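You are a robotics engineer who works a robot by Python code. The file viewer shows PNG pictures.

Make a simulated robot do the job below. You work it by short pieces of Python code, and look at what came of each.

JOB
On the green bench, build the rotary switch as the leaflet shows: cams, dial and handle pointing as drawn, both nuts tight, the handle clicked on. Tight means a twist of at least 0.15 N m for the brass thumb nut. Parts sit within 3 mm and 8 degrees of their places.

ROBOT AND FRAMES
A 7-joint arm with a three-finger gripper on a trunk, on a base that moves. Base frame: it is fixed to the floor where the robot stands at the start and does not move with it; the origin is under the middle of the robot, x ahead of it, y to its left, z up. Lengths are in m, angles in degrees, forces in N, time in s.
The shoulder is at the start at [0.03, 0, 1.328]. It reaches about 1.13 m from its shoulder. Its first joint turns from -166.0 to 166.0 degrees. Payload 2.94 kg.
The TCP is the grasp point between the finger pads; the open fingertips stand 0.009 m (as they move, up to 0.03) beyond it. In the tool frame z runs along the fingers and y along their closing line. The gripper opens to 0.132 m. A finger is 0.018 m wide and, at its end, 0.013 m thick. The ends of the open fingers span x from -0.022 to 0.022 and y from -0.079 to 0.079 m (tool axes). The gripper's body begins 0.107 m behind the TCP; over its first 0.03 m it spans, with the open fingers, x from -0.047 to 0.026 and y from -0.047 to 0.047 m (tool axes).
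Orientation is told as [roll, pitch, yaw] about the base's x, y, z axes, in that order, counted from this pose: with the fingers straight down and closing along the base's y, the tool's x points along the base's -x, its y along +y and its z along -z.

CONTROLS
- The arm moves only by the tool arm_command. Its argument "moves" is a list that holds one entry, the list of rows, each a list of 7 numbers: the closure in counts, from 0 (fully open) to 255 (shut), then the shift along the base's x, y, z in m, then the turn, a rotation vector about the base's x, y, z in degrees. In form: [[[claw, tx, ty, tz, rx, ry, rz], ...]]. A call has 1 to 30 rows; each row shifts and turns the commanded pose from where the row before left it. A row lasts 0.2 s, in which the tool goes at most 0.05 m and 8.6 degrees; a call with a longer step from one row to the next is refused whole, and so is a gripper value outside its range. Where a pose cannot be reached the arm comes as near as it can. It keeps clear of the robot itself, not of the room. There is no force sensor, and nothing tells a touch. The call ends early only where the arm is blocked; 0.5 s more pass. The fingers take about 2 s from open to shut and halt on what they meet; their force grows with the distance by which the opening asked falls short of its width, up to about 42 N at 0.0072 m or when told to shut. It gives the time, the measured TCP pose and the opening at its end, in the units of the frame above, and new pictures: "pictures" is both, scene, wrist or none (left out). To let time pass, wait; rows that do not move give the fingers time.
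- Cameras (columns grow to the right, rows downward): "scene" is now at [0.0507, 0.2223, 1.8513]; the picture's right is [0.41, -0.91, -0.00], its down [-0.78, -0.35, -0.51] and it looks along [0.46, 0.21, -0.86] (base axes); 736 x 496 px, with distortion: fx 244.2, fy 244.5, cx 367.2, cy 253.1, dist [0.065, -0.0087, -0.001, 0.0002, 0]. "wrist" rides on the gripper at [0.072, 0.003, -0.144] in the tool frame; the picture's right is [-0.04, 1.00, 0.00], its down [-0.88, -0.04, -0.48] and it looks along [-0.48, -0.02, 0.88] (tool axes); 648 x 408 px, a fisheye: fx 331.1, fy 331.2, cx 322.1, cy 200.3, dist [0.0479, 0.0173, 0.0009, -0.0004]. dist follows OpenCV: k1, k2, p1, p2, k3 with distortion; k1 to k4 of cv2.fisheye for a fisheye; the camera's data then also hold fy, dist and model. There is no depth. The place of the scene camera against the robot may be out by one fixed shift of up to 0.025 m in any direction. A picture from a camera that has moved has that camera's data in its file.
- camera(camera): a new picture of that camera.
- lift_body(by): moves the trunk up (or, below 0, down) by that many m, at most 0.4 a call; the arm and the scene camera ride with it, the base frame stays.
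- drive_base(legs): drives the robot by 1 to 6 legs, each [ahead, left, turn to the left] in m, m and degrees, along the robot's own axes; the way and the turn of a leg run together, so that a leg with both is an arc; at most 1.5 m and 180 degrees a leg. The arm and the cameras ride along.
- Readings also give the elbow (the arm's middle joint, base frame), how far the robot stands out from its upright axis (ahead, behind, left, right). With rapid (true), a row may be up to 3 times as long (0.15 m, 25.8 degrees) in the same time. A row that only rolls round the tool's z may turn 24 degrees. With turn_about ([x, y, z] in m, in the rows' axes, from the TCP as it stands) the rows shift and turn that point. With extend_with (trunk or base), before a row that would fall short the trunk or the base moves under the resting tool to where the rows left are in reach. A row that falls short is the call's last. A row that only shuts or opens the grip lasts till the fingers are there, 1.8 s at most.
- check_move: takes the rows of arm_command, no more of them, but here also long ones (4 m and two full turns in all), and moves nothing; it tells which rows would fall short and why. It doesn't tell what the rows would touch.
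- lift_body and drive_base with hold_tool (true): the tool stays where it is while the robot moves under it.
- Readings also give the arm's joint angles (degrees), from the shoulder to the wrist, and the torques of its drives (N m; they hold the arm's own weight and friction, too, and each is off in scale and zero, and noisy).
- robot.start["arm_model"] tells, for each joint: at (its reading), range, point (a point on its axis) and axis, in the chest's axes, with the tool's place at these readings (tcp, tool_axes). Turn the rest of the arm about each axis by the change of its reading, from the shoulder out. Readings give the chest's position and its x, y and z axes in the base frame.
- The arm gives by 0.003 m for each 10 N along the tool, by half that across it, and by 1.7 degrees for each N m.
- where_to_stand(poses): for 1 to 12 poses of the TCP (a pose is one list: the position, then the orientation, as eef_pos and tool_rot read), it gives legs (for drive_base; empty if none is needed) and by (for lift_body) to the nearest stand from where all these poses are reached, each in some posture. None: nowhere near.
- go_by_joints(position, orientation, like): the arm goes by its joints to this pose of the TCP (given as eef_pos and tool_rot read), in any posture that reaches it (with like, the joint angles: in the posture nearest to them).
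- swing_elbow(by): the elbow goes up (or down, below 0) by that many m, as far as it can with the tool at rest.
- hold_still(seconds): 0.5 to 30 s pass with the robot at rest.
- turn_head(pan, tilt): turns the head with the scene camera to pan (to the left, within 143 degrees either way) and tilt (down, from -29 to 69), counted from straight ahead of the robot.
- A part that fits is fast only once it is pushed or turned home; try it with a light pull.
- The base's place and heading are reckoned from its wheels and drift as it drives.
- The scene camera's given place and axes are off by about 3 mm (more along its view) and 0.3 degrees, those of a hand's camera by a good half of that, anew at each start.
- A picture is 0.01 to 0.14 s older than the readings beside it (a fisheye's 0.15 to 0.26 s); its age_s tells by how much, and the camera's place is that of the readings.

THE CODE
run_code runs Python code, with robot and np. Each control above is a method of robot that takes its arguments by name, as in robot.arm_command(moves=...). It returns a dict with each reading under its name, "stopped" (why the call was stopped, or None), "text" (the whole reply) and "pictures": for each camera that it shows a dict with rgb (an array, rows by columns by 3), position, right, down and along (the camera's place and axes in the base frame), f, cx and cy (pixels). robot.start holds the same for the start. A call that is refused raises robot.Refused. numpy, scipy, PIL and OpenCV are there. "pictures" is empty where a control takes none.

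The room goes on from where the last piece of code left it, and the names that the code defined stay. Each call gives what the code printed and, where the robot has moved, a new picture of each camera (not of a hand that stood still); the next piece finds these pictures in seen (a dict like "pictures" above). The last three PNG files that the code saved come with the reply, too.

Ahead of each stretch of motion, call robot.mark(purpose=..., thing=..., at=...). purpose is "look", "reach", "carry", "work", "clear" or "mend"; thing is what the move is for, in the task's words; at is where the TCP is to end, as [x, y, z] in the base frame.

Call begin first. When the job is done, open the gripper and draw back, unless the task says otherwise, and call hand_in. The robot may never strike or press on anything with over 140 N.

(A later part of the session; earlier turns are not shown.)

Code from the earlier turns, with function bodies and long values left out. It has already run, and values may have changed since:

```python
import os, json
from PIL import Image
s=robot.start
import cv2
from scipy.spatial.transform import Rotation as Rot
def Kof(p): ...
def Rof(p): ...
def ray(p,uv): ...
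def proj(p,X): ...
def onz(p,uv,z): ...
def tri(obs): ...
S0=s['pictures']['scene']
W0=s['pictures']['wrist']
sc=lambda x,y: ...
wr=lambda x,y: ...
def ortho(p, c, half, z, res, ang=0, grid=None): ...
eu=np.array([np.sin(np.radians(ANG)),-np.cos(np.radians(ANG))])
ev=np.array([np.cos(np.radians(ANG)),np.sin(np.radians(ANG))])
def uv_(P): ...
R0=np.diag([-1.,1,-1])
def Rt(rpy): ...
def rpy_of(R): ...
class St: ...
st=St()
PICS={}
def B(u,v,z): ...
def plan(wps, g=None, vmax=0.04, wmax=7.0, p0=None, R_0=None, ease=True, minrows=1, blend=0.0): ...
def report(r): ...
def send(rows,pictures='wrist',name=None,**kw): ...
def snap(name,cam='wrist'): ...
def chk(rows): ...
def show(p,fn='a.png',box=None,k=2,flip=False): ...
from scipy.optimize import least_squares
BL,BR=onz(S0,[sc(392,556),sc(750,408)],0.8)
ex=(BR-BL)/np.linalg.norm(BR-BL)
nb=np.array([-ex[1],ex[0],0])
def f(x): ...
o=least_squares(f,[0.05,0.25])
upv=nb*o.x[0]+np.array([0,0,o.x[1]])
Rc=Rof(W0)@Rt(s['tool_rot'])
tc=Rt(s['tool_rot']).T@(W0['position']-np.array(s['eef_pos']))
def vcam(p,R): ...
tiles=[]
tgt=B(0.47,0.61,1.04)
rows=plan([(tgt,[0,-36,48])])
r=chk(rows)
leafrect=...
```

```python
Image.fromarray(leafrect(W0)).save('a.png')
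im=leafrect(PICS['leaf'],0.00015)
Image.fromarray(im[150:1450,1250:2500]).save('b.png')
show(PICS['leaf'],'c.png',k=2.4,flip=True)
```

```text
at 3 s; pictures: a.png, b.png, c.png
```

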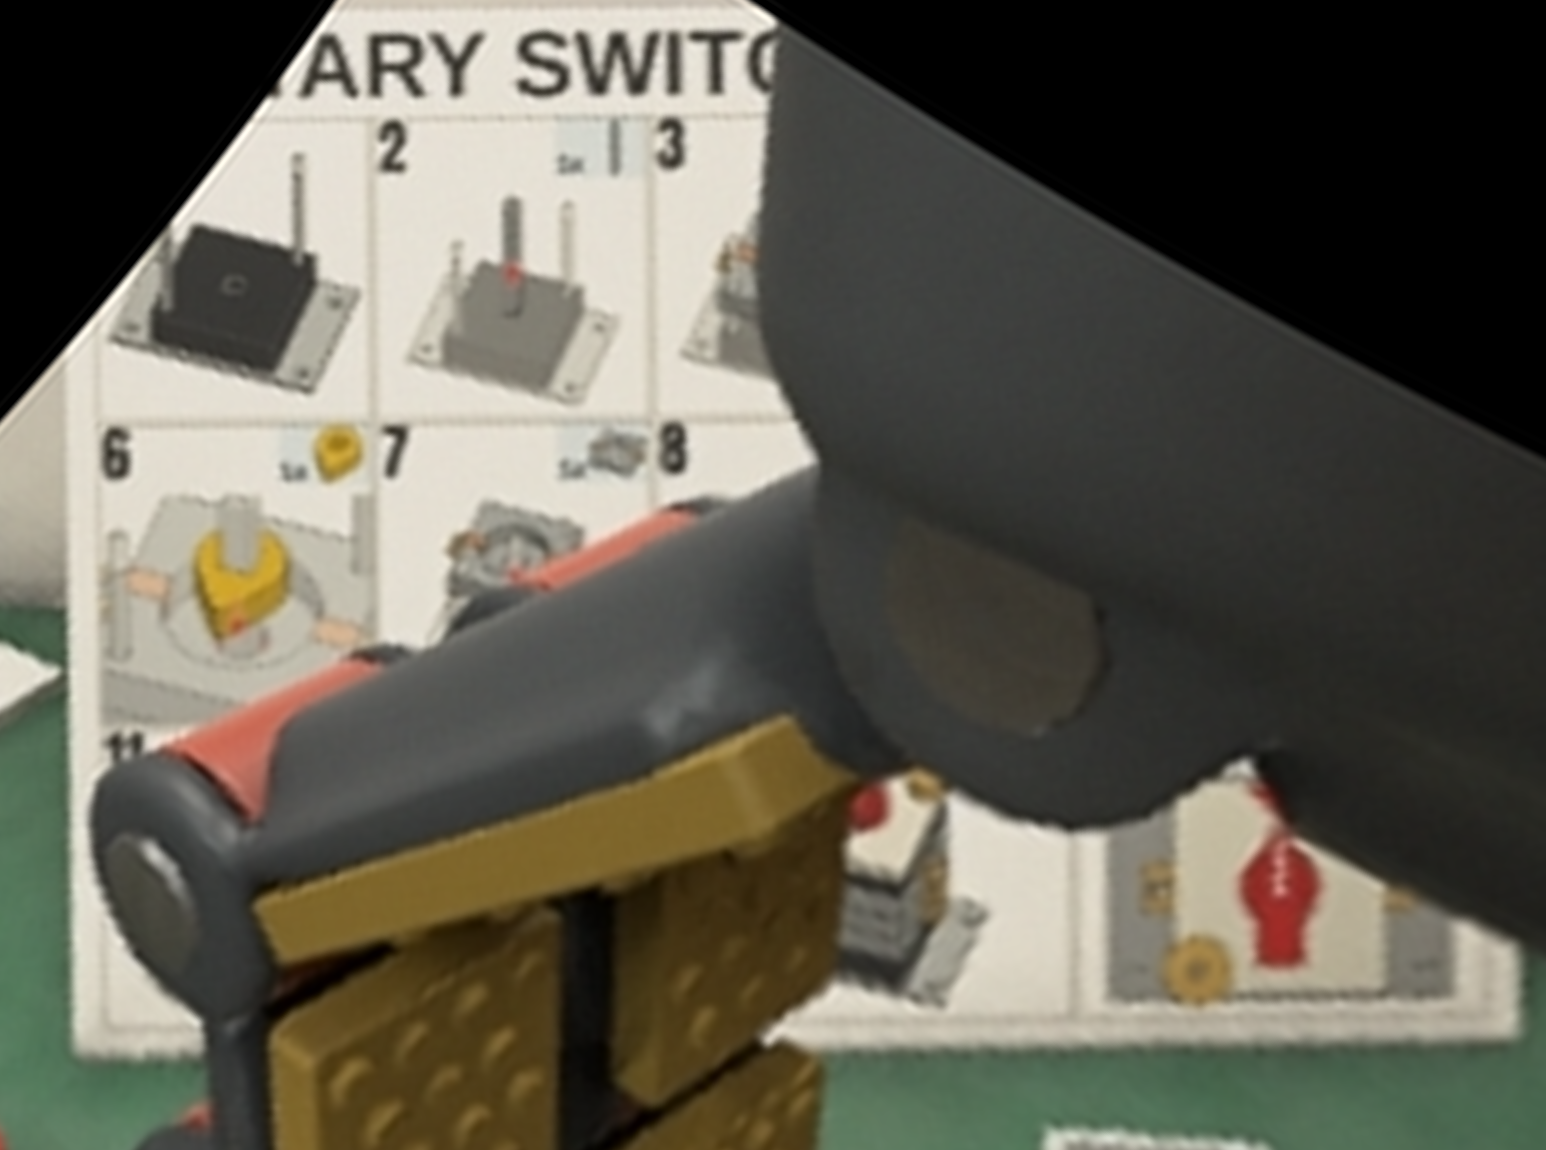

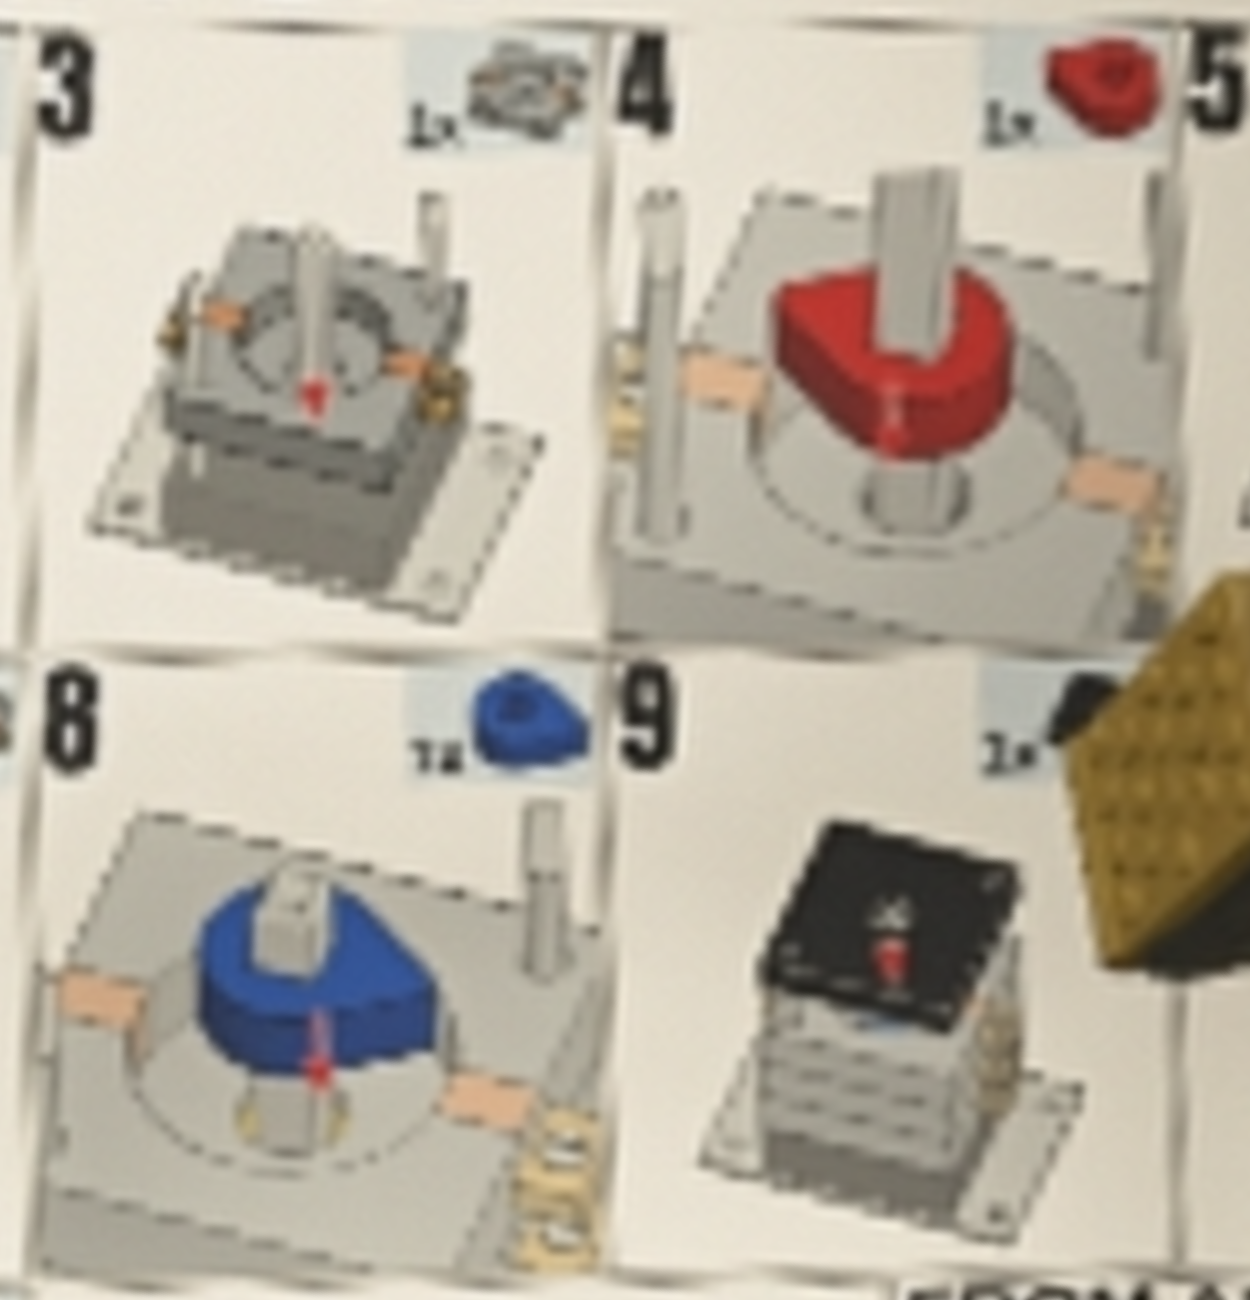

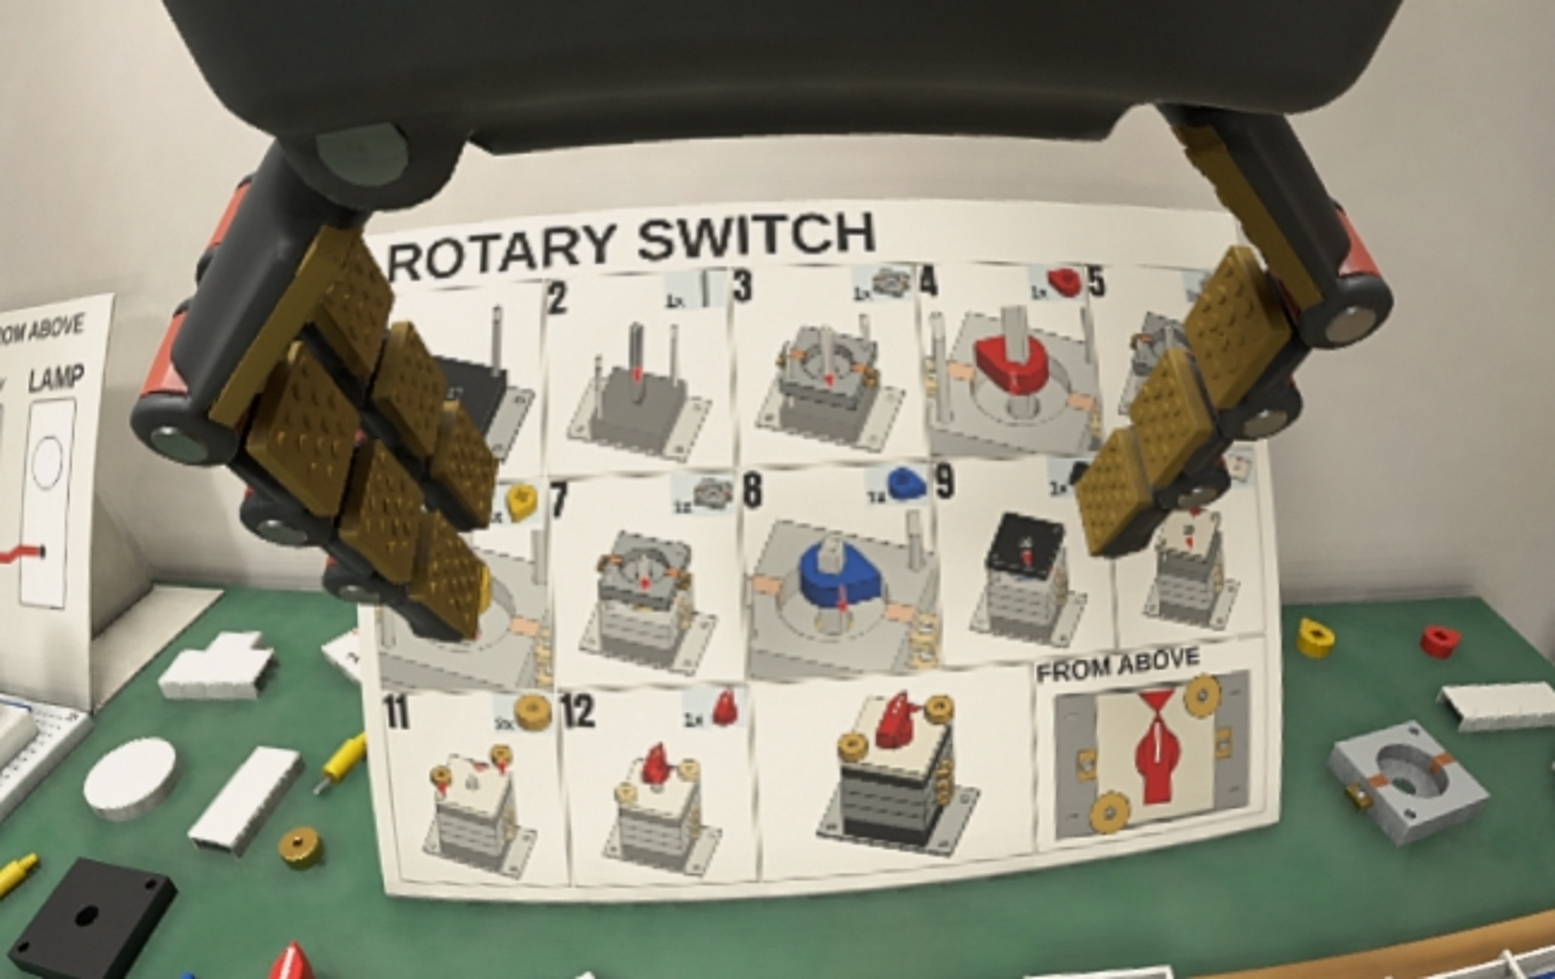

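```python
tgt=B(0.465,0.525,0.965)
rows=plan([(tgt,[0,0,45])]); print(len(rows)); r=chk(rows)
if 'every row' in r['text']:
    robot.mark(purpose='reach',thing='shaft',at=[0.71,0.0,0.87])
    send(rows,name='s1')
    show(PICS['s1'],'a.png',k=2.4,flip=True)
```

```text
7
every row is in reach
t 5.3 pos [0.7014, 0.0042, 0.9663] rot [-0.1, -0.1, 44.8] open 0.1319 err mm [ 0.1 -0.3  1.3] stopped None
   q [-0.2, 40.1, 30.7, 70.0, 0.2, 38.6, -44.8] tq [1.52, -34.97, -23.3, -8.89, 0.09, 0.33, -0.14]
at 5 s; pictures: scene, wrist, a.png
```

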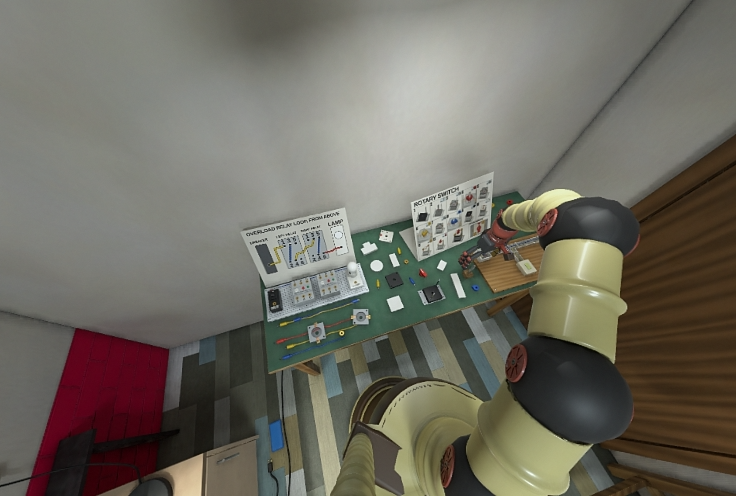

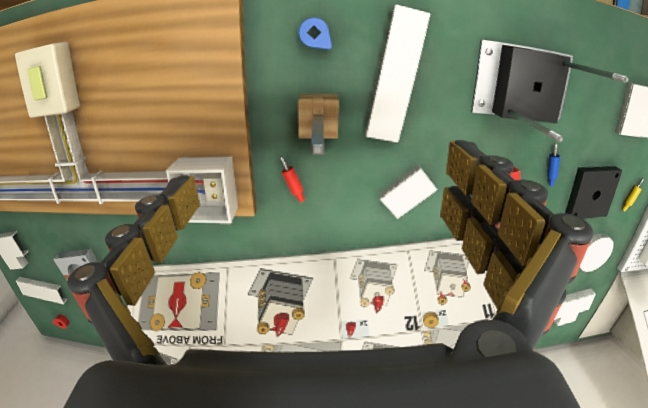

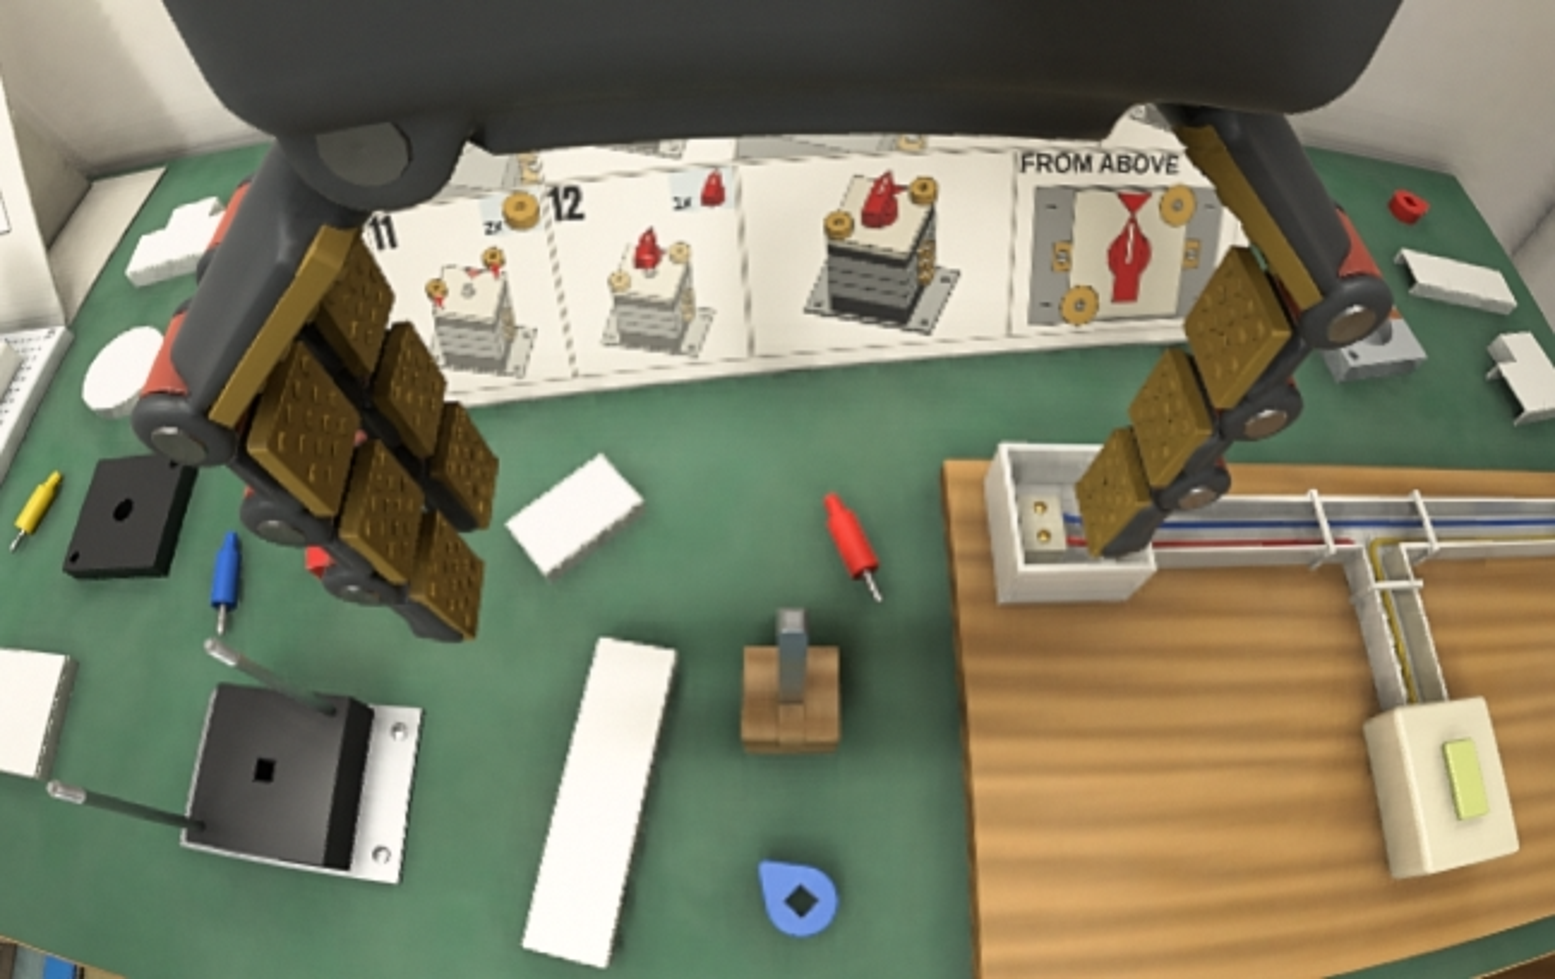

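```python
def zoom(p,c,h=40,k=10,pts=None,lines=None,gamma=1.0):
    if np.isscalar(h): h=(h,h)
    x0,y0=int(c[0]-h[0]),int(c[1]-h[1]); w,hh=int(2*h[0]),int(2*h[1])
    M=np.array([[k,0,-(x0-0.5)*k-0.5],[0,k,-(y0-0.5)*k-0.5]],float)
    rgb=p['rgb'] if gamma==1 else (255*(p['rgb']/255.)**gamma).astype(np.uint8)
    im=cv2.warpAffine(rgb,M,(w*k,hh*k),flags=cv2.INTER_CUBIC)
    T=lambda q:np.array(q,float).reshape(-1,2)@M[:,:2].T+M[:,2]
    for x in range((x0//10+1)*10,x0+w,10):
        u=int(round(T([x,0])[0,0])); cv2.line(im,(u,0),(u,8),(255,255,0),1); cv2.putText(im,str(x),(u-12,20),0,0.4,(255,255,0),1)
    for y in range((y0//10+1)*10,y0+hh,10):
        v=int(round(T([0,y])[0,1])); cv2.line(im,(0,v),(8,v),(255,255,0),1); cv2.putText(im,str(y),(10,v+4),0,0.4,(255,255,0),1)
    for x in range((x0//10+1)*10,x0+w,10):
        for y in range((y0//10+1)*10,y0+hh,10):
            u,v=T([x,y])[0]; cv2.circle(im,(int(round(u)),int(round(v))),1,(0,255,255),-1)
    if pts is not None:
        for q in T(pts): cv2.drawMarker(im,(int(round(q[0])),int(round(q[1]))),(255,0,255),cv2.MARKER_CROSS,9,1)
    if lines is not None:
        for l in lines: cv2.polylines(im,[np.round(T(l)*16).astype(np.int32)],False,(255,0,255),1,cv2.LINE_AA,4)
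    return im
def save(ims,fn='a.png'):
    if not isinstance(ims,list): ims=[ims]
    H=max(i.shape[0] for i in ims)
    Image.fromarray(np.hstack([np.pad(i,((0,H-i.shape[0]),(0,4),(0,0))) for i in ims])).save(fn)
P1=PICS['s1']
save(zoom(P1,(550,92),(85,58),9,gamma=0.7),'a.png')
save(zoom(W0,(540,125),(50,48),11,gamma=0.7),'b.png')
save([zoom(P1,(318,125),(28,36),12),zoom(P1,(316,35),(26,26),12)],'c.png')
```

```text
at 5 s; pictures: a.png, b.png, c.png
```

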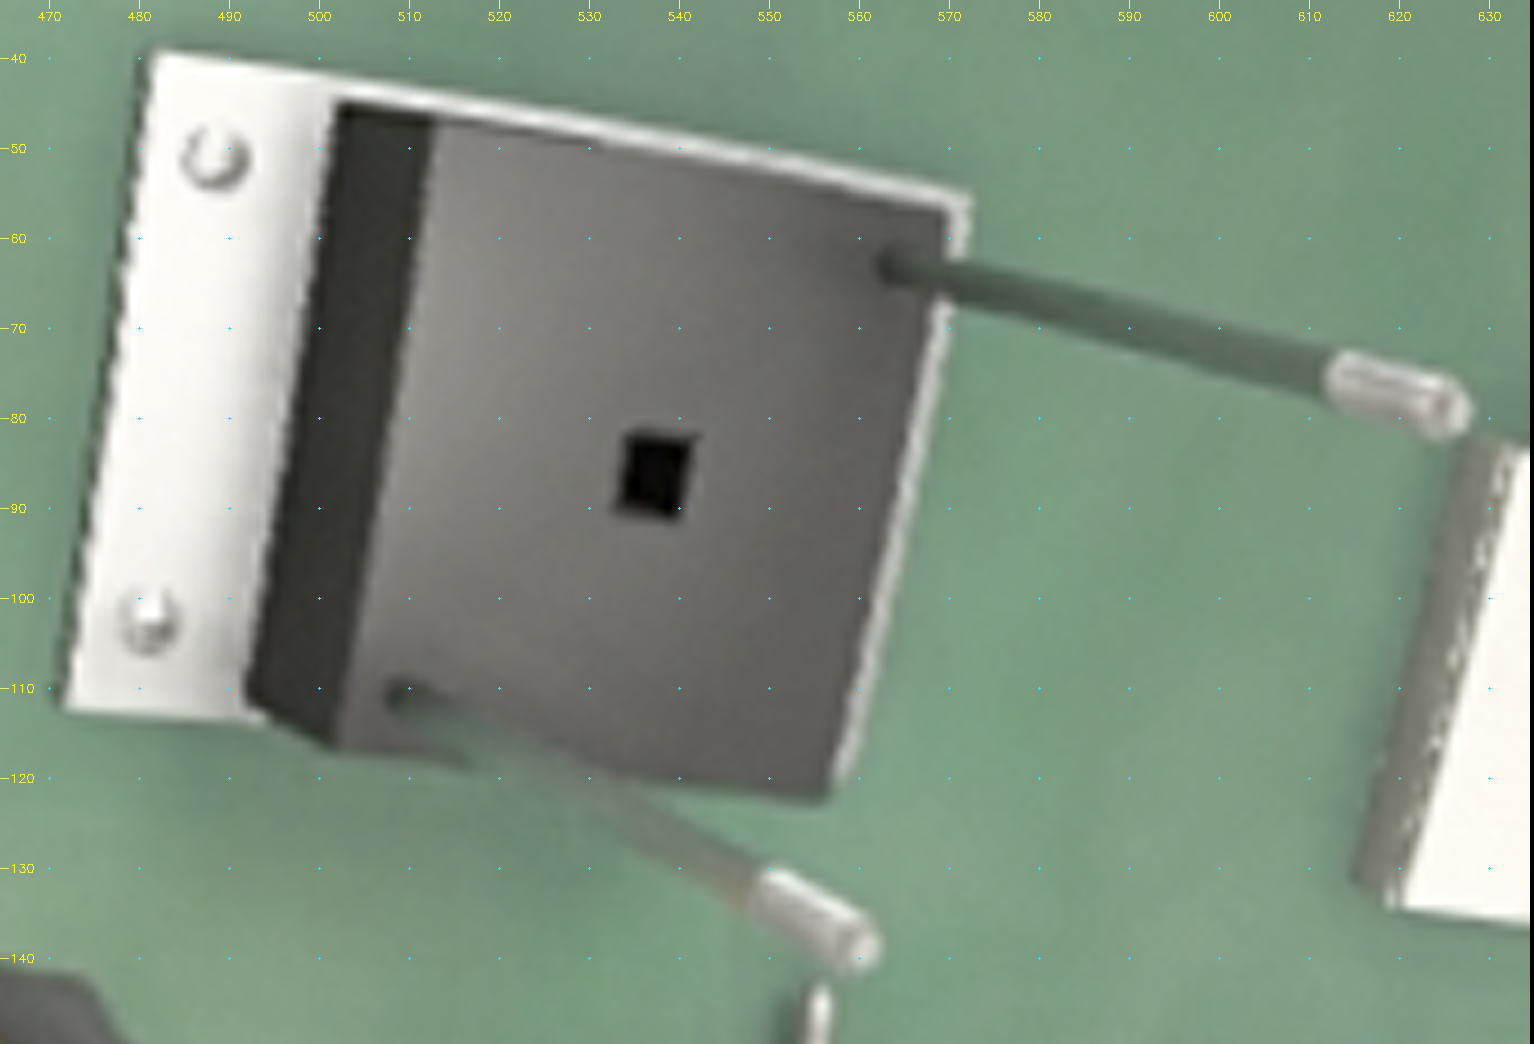

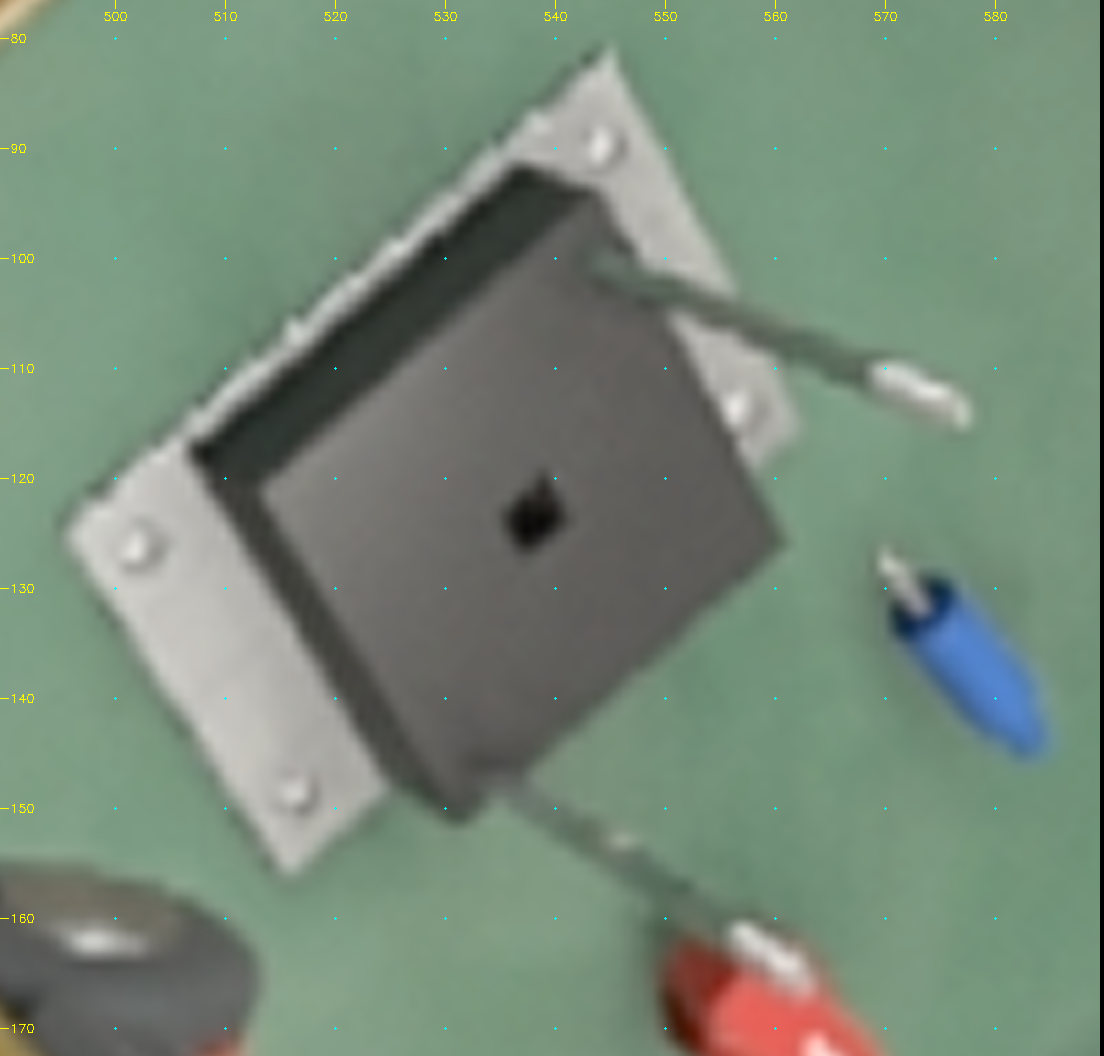

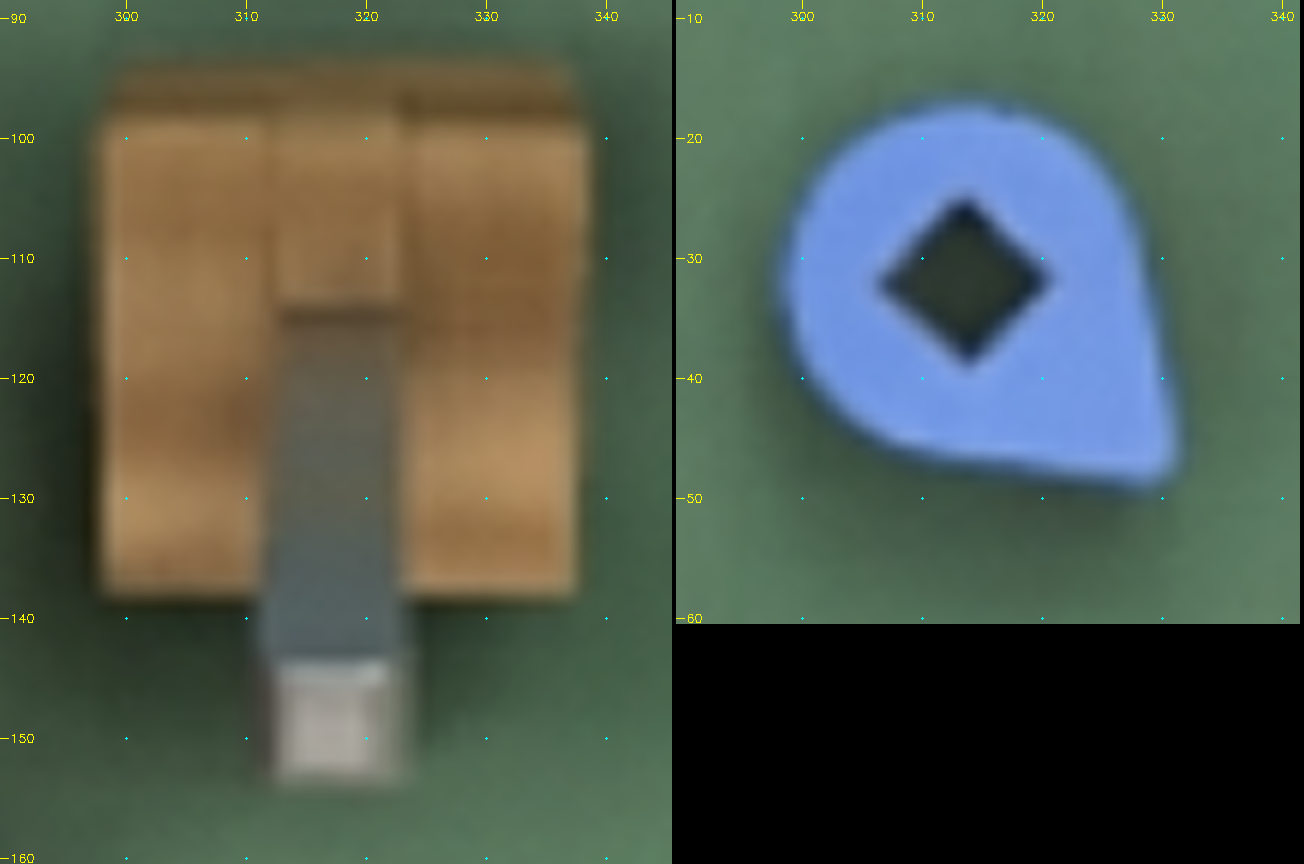

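```python
bp={'plNR':((481.8,39.0),(495.2,125.2)),'plFR':((471.7,112.3),(515.8,156.4)),'plNL':((572.5,55.2),(545.1,80.8)),
'topNR':((513.0,46.6),(513.1,120.9)),'topNL':((570.2,57.0),(543.4,93.8)),'topFL':((556.7,122.8),(561.0,125.8)),'topFR':((502.3,117.2),(531.0,151.8)),
'hole':((537.3,86.3),(538.1,123.2)),'rodNL':((624.9,78.9),(576.3,113.8)),'rodFR':((559.6,138.4),(562.3,165.3)),'scrNR':((488.4,51.1),(502.1,126.2)),'scrFR':((481.0,102.4),(516.5,148.6))}
T={}
for k,(a,b) in bp.items():
    X,e=tri([(P1,a),(W0,b)]);T[k]=X;print(k,X,uv_(X),e)
for a,b in [('topNR','topNL'),('topFR','topFL'),('topFR','topNR'),('topFL','topNL'),('plNR','plNL'),('plFR','plNR'),('rodFR','rodNL')]:
    d=T[a]-T[b];print(a,b,np.linalg.norm(d),np.degrees(np.arctan2(d[1],d[0])))
print(tri([(P1,(313.7,31.9)),(W0,(424.3,190.3))]))
for z in (0.82,0.825,0.83):
    c=onz(P1,[(297.8,98.5),(338.5,98.8),(337.6,138.3),(298,138)],z);print(z,c.mean(0),np.linalg.norm(c-np.roll(c,1,0),axis=1),np.degrees(np.arctan2(*(c[3]-c[0])[1::-1])),np.degrees(np.arctan2(*(c[2]-c[1])[1::-1])),np.degrees(np.arctan2(*(c[1]-c[0])[1::-1])))
for z in (0.88,0.89,0.9,0.91): print(z,onz(P1,[(317.3,148.7)],z))
```

```text
plNR [0.5505 0.0546 0.8231] [0.327  0.4462] [0.0014, 0.0014]
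plFR [0.6006 0.1005 0.8224] [0.3263 0.5141] [0.0008, 0.0008]
plNL [0.4803 0.133  0.8201] [0.2218 0.4463] [0.0009, 0.0009]
topNR [0.5383 0.0723 0.8421] [0.3057 0.4489] [0.0012, 0.0012]
topNL [0.4965 0.118  0.8423] [0.2437 0.4483] [0.0018, 0.0018]
topFL [0.5429 0.1606 0.8427] [0.243  0.5113] [0.0012, 0.0012]
topFR [0.5849 0.1133 0.8436] [0.3063 0.511 ] [0.0017, 0.0017]
hole [0.5403 0.1164 0.8426] [0.2743 0.4799] [0.0012, 0.0012]
rodNL [0.5058 0.1184 0.9176] [0.2496 0.4556] [0.0011, 0.0011]
rodFR [0.5758 0.1148 0.9175] [0.2991 0.5053] [0.0012, 0.0012]
scrNR [0.5522 0.0675 0.8219] [0.3186 0.4561] [0.0014, 0.0014]
scrFR [0.5877 0.0995 0.8221] [0.3184 0.5039] [0.0011, 0.0011]
topNR topNL 0.06201020931432889 -47.56194136820983
topFR topFL 0.06324711745718571 -48.375029315597345
topFR topNR 0.0621025336364744 41.38807200889082
topFL topNL 0.0629722287010459 42.51750926642785
plNR plNL 0.10526126589238194 -48.14472262197089
plFR plNR 0.0678576673039328 42.523989825087526
rodFR rodNL 0.07013678569319892 -2.9377163171760934
(array([ 0.651 , -0.0508,  0.8288]), [0.0005, 0.0005])
0.82 [0.705  0.0032 0.82  ] [0.0368 0.0358 0.0368 0.0364] 41.17423397807829 42.06596805815675 131.81653624662596
0.825 [0.704  0.0024 0.825 ] [0.0362 0.0352 0.0362 0.0358] 41.17423397807832 42.065968058156855 131.81653624662596
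0.83 [0.703  0.0016 0.83  ] [0.0356 0.0346 0.0356 0.0351] 41.17423397807834 42.06596805815685 131.81653624662596
0.88 [[0.7103 0.0083 0.88  ]]
0.89 [[0.7075 0.006  0.89  ]]
0.9 [[0.7048 0.0037 0.9   ]]
0.91 [[0.702  0.0014 0.91  ]]
at 5 s; pictures: none, as the robot has not moved
```

```python
def tp(X):  # project tool-frame points
    return proj(vcam(np.zeros(3),np.eye(3)),X)
def rect(x0,x1,y,z0,z1): return tp([[x0,y,z0],[x1,y,z0],[x1,y,z1],[x0,y,z1],[x0,y,z0]])
L=[rect(-.009,.009,-.066,-.012,.009),rect(.004,.022,.066,-.012,.009),rect(-.022,-.004,.066,-.012,.009)]
save([zoom(P1,(160,230),(55,70),7,lines=L),zoom(P1,(490,205),(55,70),7,lines=L)],'a.png')
```

```text
at 5 s; pictures: a.png
```

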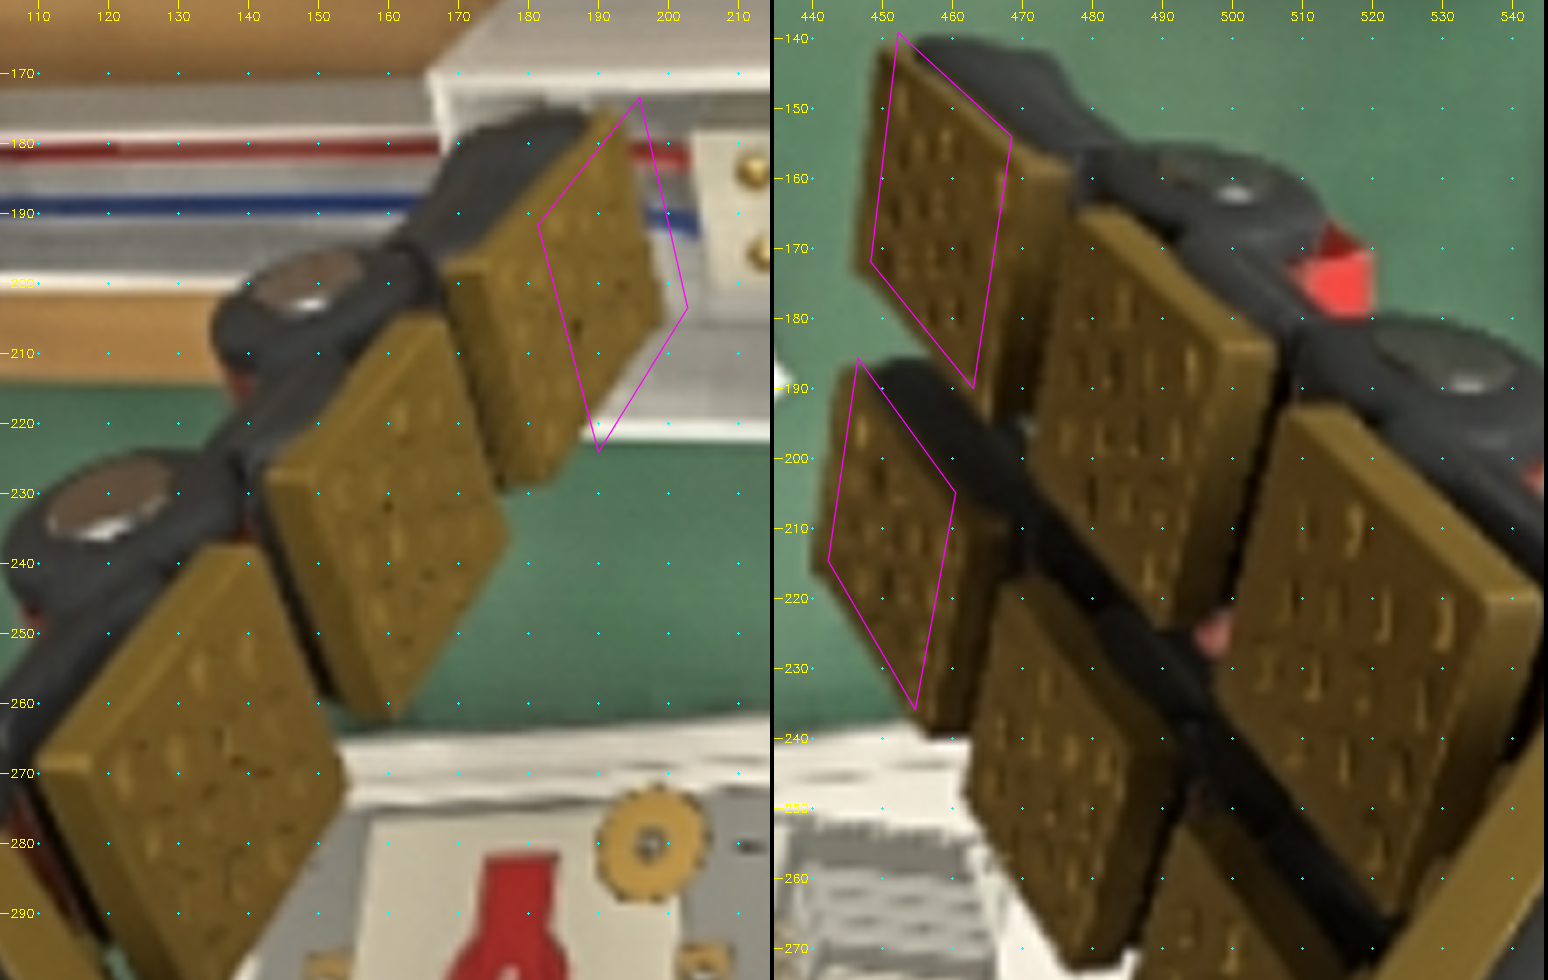

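```python
vb=uv_(onz(P1,[(318,93.6)],0.818))[0]
for z in (0.835,0.84,0.845): print(z,vb,uv_(onz(P1,[(318,98.6)],z)),uv_(onz(P1,[(318,138.2)],z)),uv_(onz(P1,[(317.7,114.8)],z)))
sh=np.array([0.7012,0.0003])
tgt=np.r_[sh+0.0065*ev,0.932]
robot.mark(purpose='reach',thing='shaft',at=list(map(float,tgt)))
rows=plan([(tgt,[0,0,41.9])],g=180,vmax=0.008)
send(rows,name='s2')
show(PICS['s2'],'a.png',k=2.4,flip=True)
```

```text
0.835 [0.4685 0.5044] [[0.4683 0.5056]] [[0.4682 0.5406]] [[0.4685 0.5196]]
0.84 [0.4685 0.5044] [[0.4682 0.5046]] [[0.4681 0.539 ]] [[0.4684 0.5184]]
0.845 [0.4685 0.5044] [[0.4682 0.5036]] [[0.4681 0.5374]] [[0.4684 0.5171]]
t 7.4 pos [0.7046, 0.005, 0.9342] rot [0.0, 0.1, 41.9] open 0.0393 err mm [-1.4  0.4  2.2] stopped None
   q [-0.3, 44.0, 30.8, 67.4, -0.1, 37.5, -41.4] tq [2.15, -36.81, -22.64, -7.96, 0.18, 0.14, -0.21]
at 7 s; pictures: scene, wrist, a.png
```

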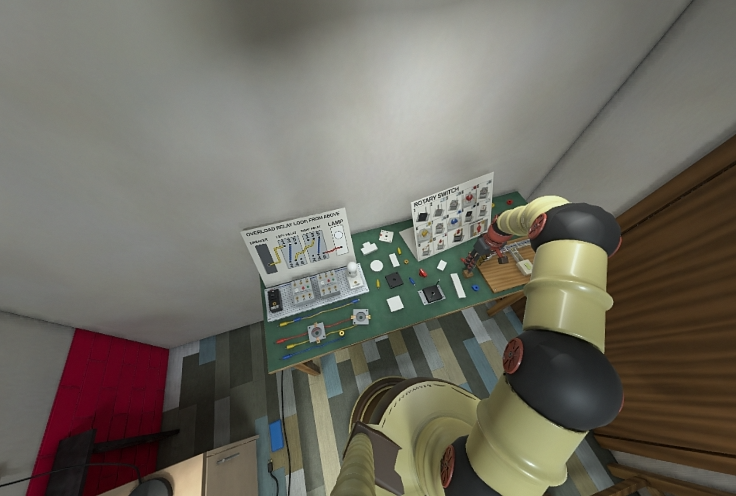

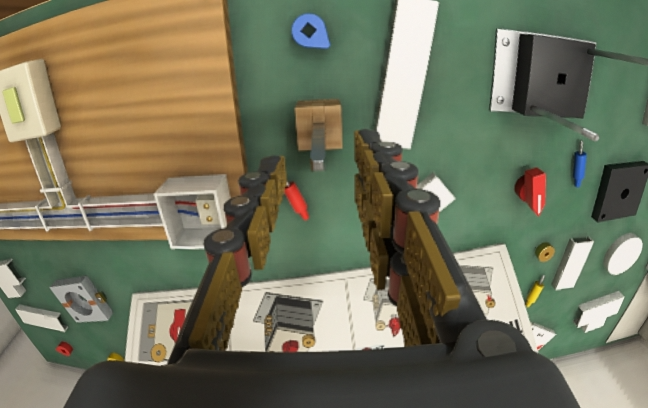

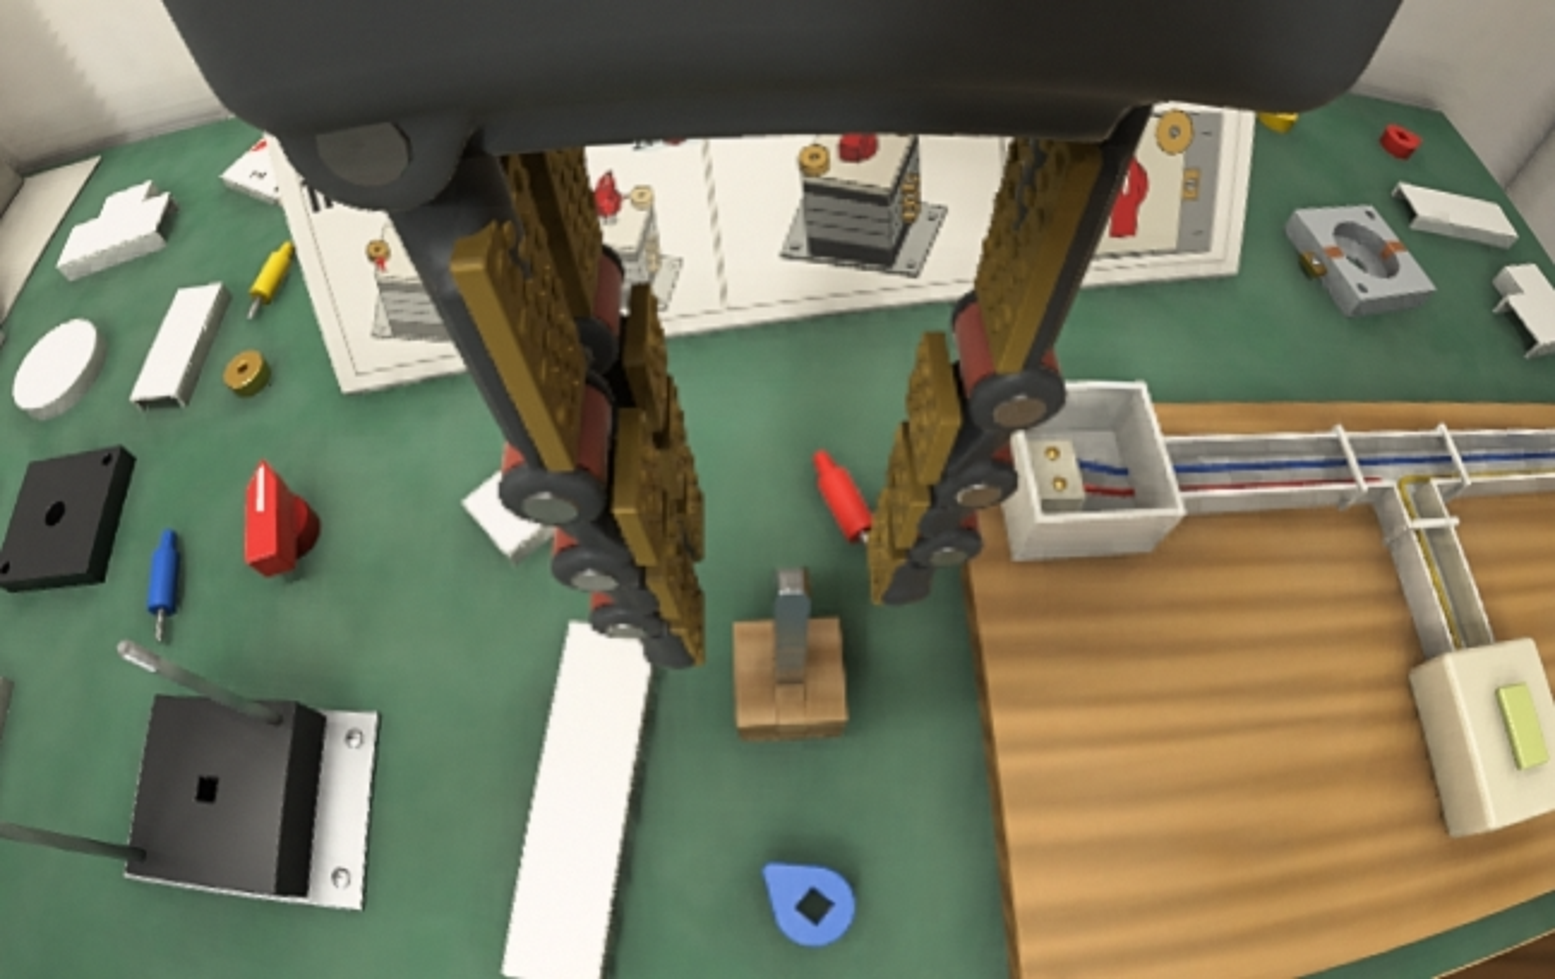

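```python
P2=PICS['s2']
print(P2['position'],vcam(st.mp,st.mR)['position'],P2['along'],vcam(st.mp,st.mR)['along'])
h=0.0393/2
L=[rect(-.009,.009,-h,.005,.029),rect(.004,.022,h,.005,.029),rect(-.022,-.004,h,.005,.029)]
save([zoom(P2,(318,160),(65,68),8,lines=L)],'a.png')
save(zoom(P2,(560,85),(80,62),8,gamma=0.7,pts=proj(P2,list(T.values()))),'b.png')
r=robot.camera(camera='wrist');print(r['text'])
```

```text
[ 0.6489 -0.0402  1.0778] [ 0.6488 -0.0413  1.0779] [ 0.3661  0.3001 -0.8808] [ 0.3668  0.3022 -0.8799]
taken
at 7 s; pictures: a.png, b.png
```

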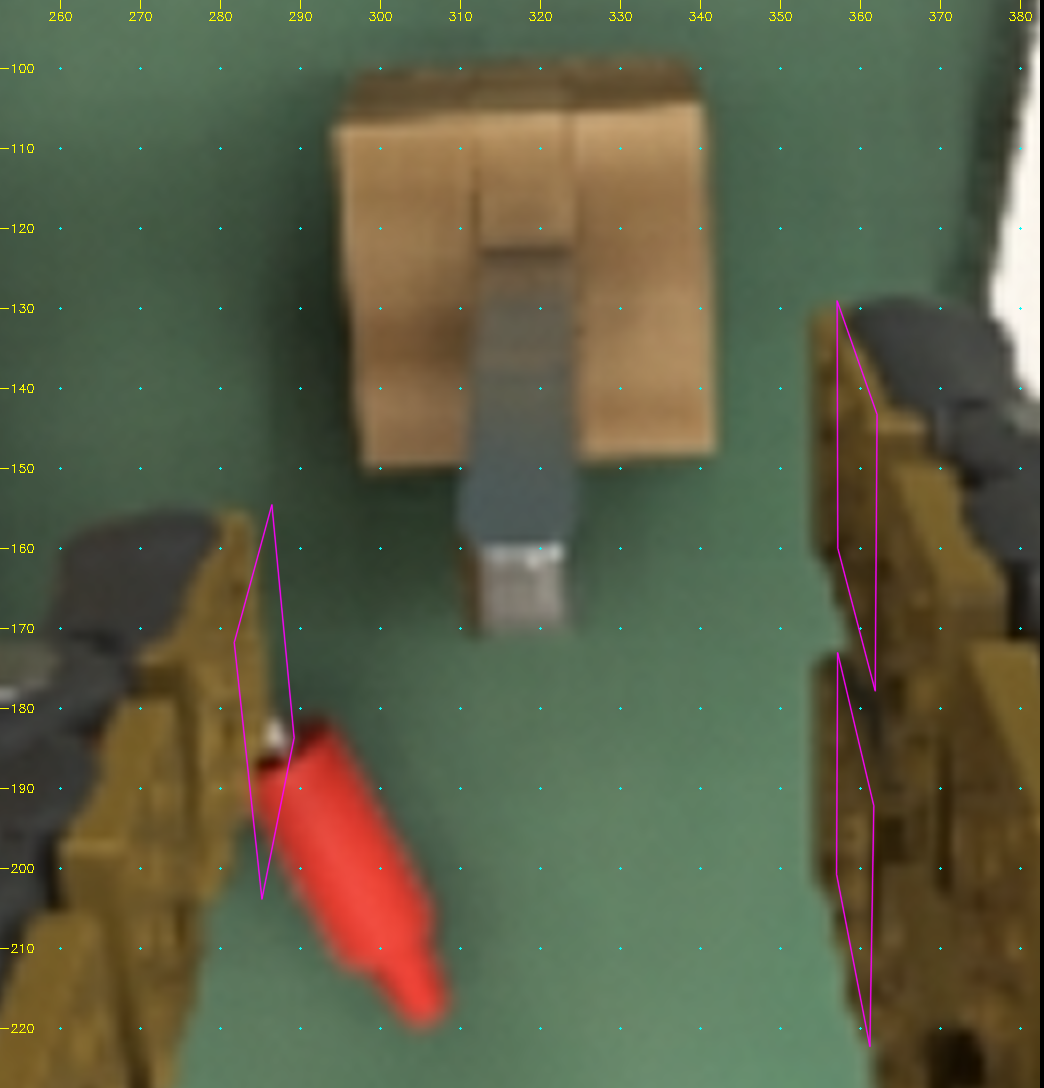

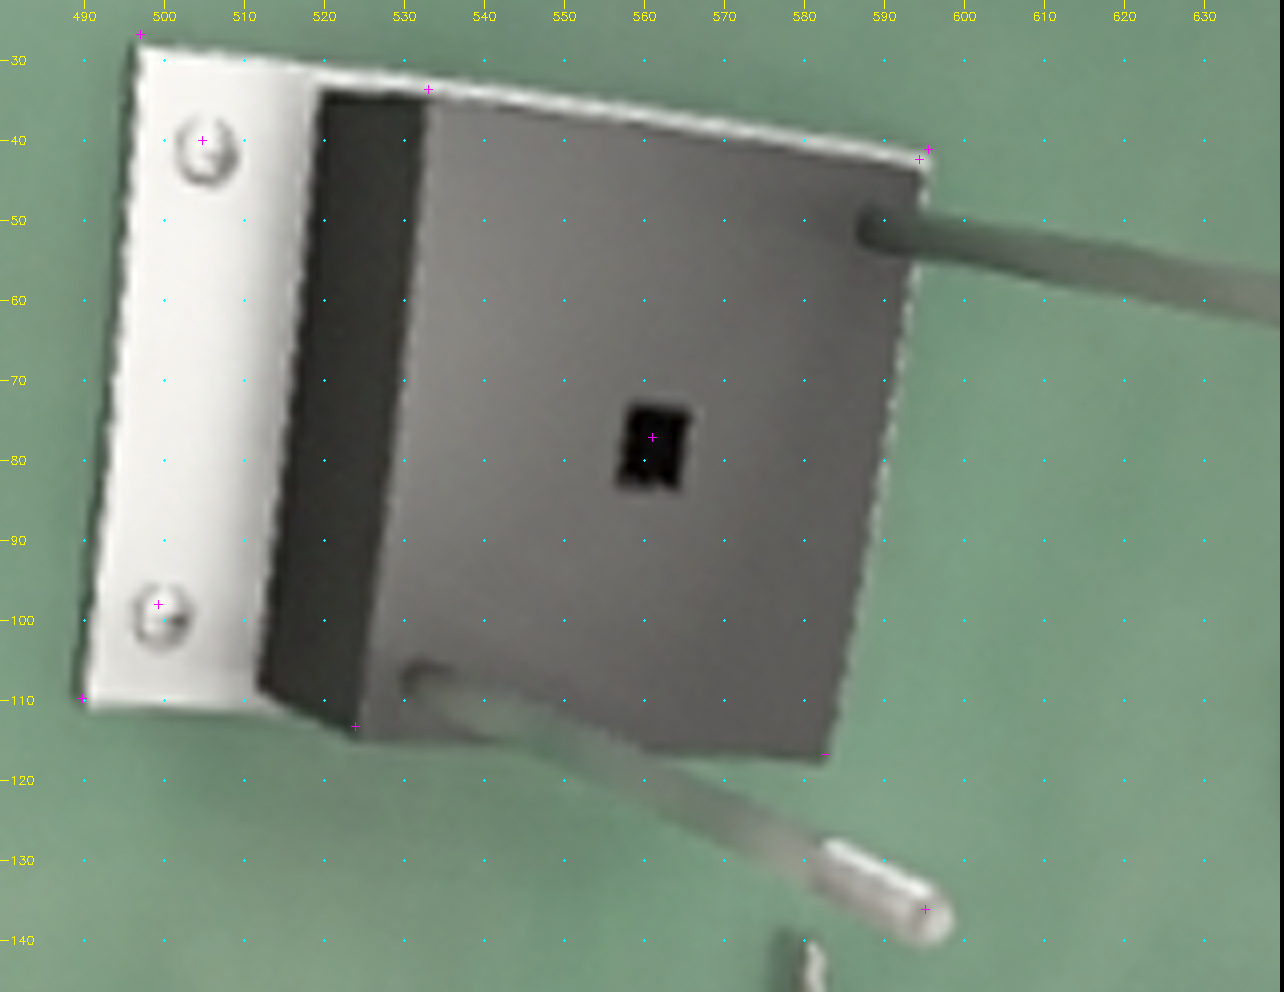

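```python
W0['tcp']=np.array(s['eef_pos']);W0['R']=Rt(s['tool_rot']);PICS['w0']=W0
for n in ['w0','leaf','s1','s2']:
    p=PICS[n]; print(n,p['R'].T@(p['position']-p['tcp']),Rot.from_matrix(Rc.T@Rof(p)@p['R']).as_rotvec(degrees=True))
print(st.r['text'])
for i in range(2):
    q=robot.camera(camera='wrist')['pictures']['wrist'];print(q['position'],q['along'],np.abs(q['rgb'].astype(float)-P2['rgb']).mean())
print(open('now.json').read()[:1500]); print(os.listdir('pics'))
```

```text
w0 [ 0.0728  0.0028 -0.1436] [-0.  0. -0.]
leaf [ 0.0715  0.0026 -0.1462] [ 0.0829 -0.0667 -0.0182]
s1 [ 0.0732  0.0037 -0.1452] [-0.0087  0.05    0.0732]
s2 [ 0.0719  0.0036 -0.1435] [-0.058  -0.1188 -0.0264]
clock: 7.4
eef_pos: [0.7046, 0.005, 0.9342]
tool_rot: [0.0, 0.1, 41.9]
opening: 0.0393
joint angles: [-0.3, 44.0, 30.8, 67.4, -0.1, 37.5, -41.4]
joint torques: [2.15, -36.81, -22.64, -7.96, 0.18, 0.14, -0.21]
elbow: [0.4125, 0.0023, 1.507]
joints allow a turn about the tool's z of: [210.0, -130.0]
trunk travel left (down, up): [-0.392, 0.148]
robot x, y, heading: [0.0015, 0.0014, 0.1]
stands out: [0.758, 0.27, 0.304, 0.27]
chest position: [0.0088, 0.0018, 1.326]
chest axes: [[1.0, 0.0, -0.0063], [0.0, 1.0, -0.001], [0.0063, 0.001, 1.0]]
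head pan, tilt: [24.4, 59.2]
[ 0.6489 -0.0402  1.0778] [ 0.3661  0.3001 -0.8808] 1.349152495360284
[ 0.6489 -0.0402  1.0778] [ 0.3661  0.3001 -0.8808] 12.391984134188656
{"scene": "pics/030_scene", "wrist": "pics/030_wrist"}
['001_scene.png', '029_wrist.png', '032_wrist.json', '033_wrist.json', '019_scene.json', '023_scene.png', '000_scene.png', '017_scene.json', '033_wrist.png', '030_scene.json', '021_wrist.json', '000_wrist.json', '027_scene.png', '000_scene.json', '001_wrist.json', '029_wrist.json', '025_wrist.json', '032_wrist.png', '027_wrist.json', '001_wrist.png', '027_scene.json', '017_wrist.json', '022_wrist.json', '000_wrist.png', '017_scene.png', '031_wrist.png', '019_wrist.png', '025_wrist.png', '023_wrist.json', '027_wrist.png', '023_scene.json', '023_wrist.png', '030_scene.png', '030_wrist.json', '026_wrist.json', '026_wrist.png', '022_wrist.png', '028_wrist.json', '021_wrist.png', '019_wrist.json', '028_wrist.png', '031_wrist.json', '017_wrist.png', '030_wrist.png', '001_scene.json', '019_scene.png']
at 7 s; pictures: none, as the robot has not moved
```

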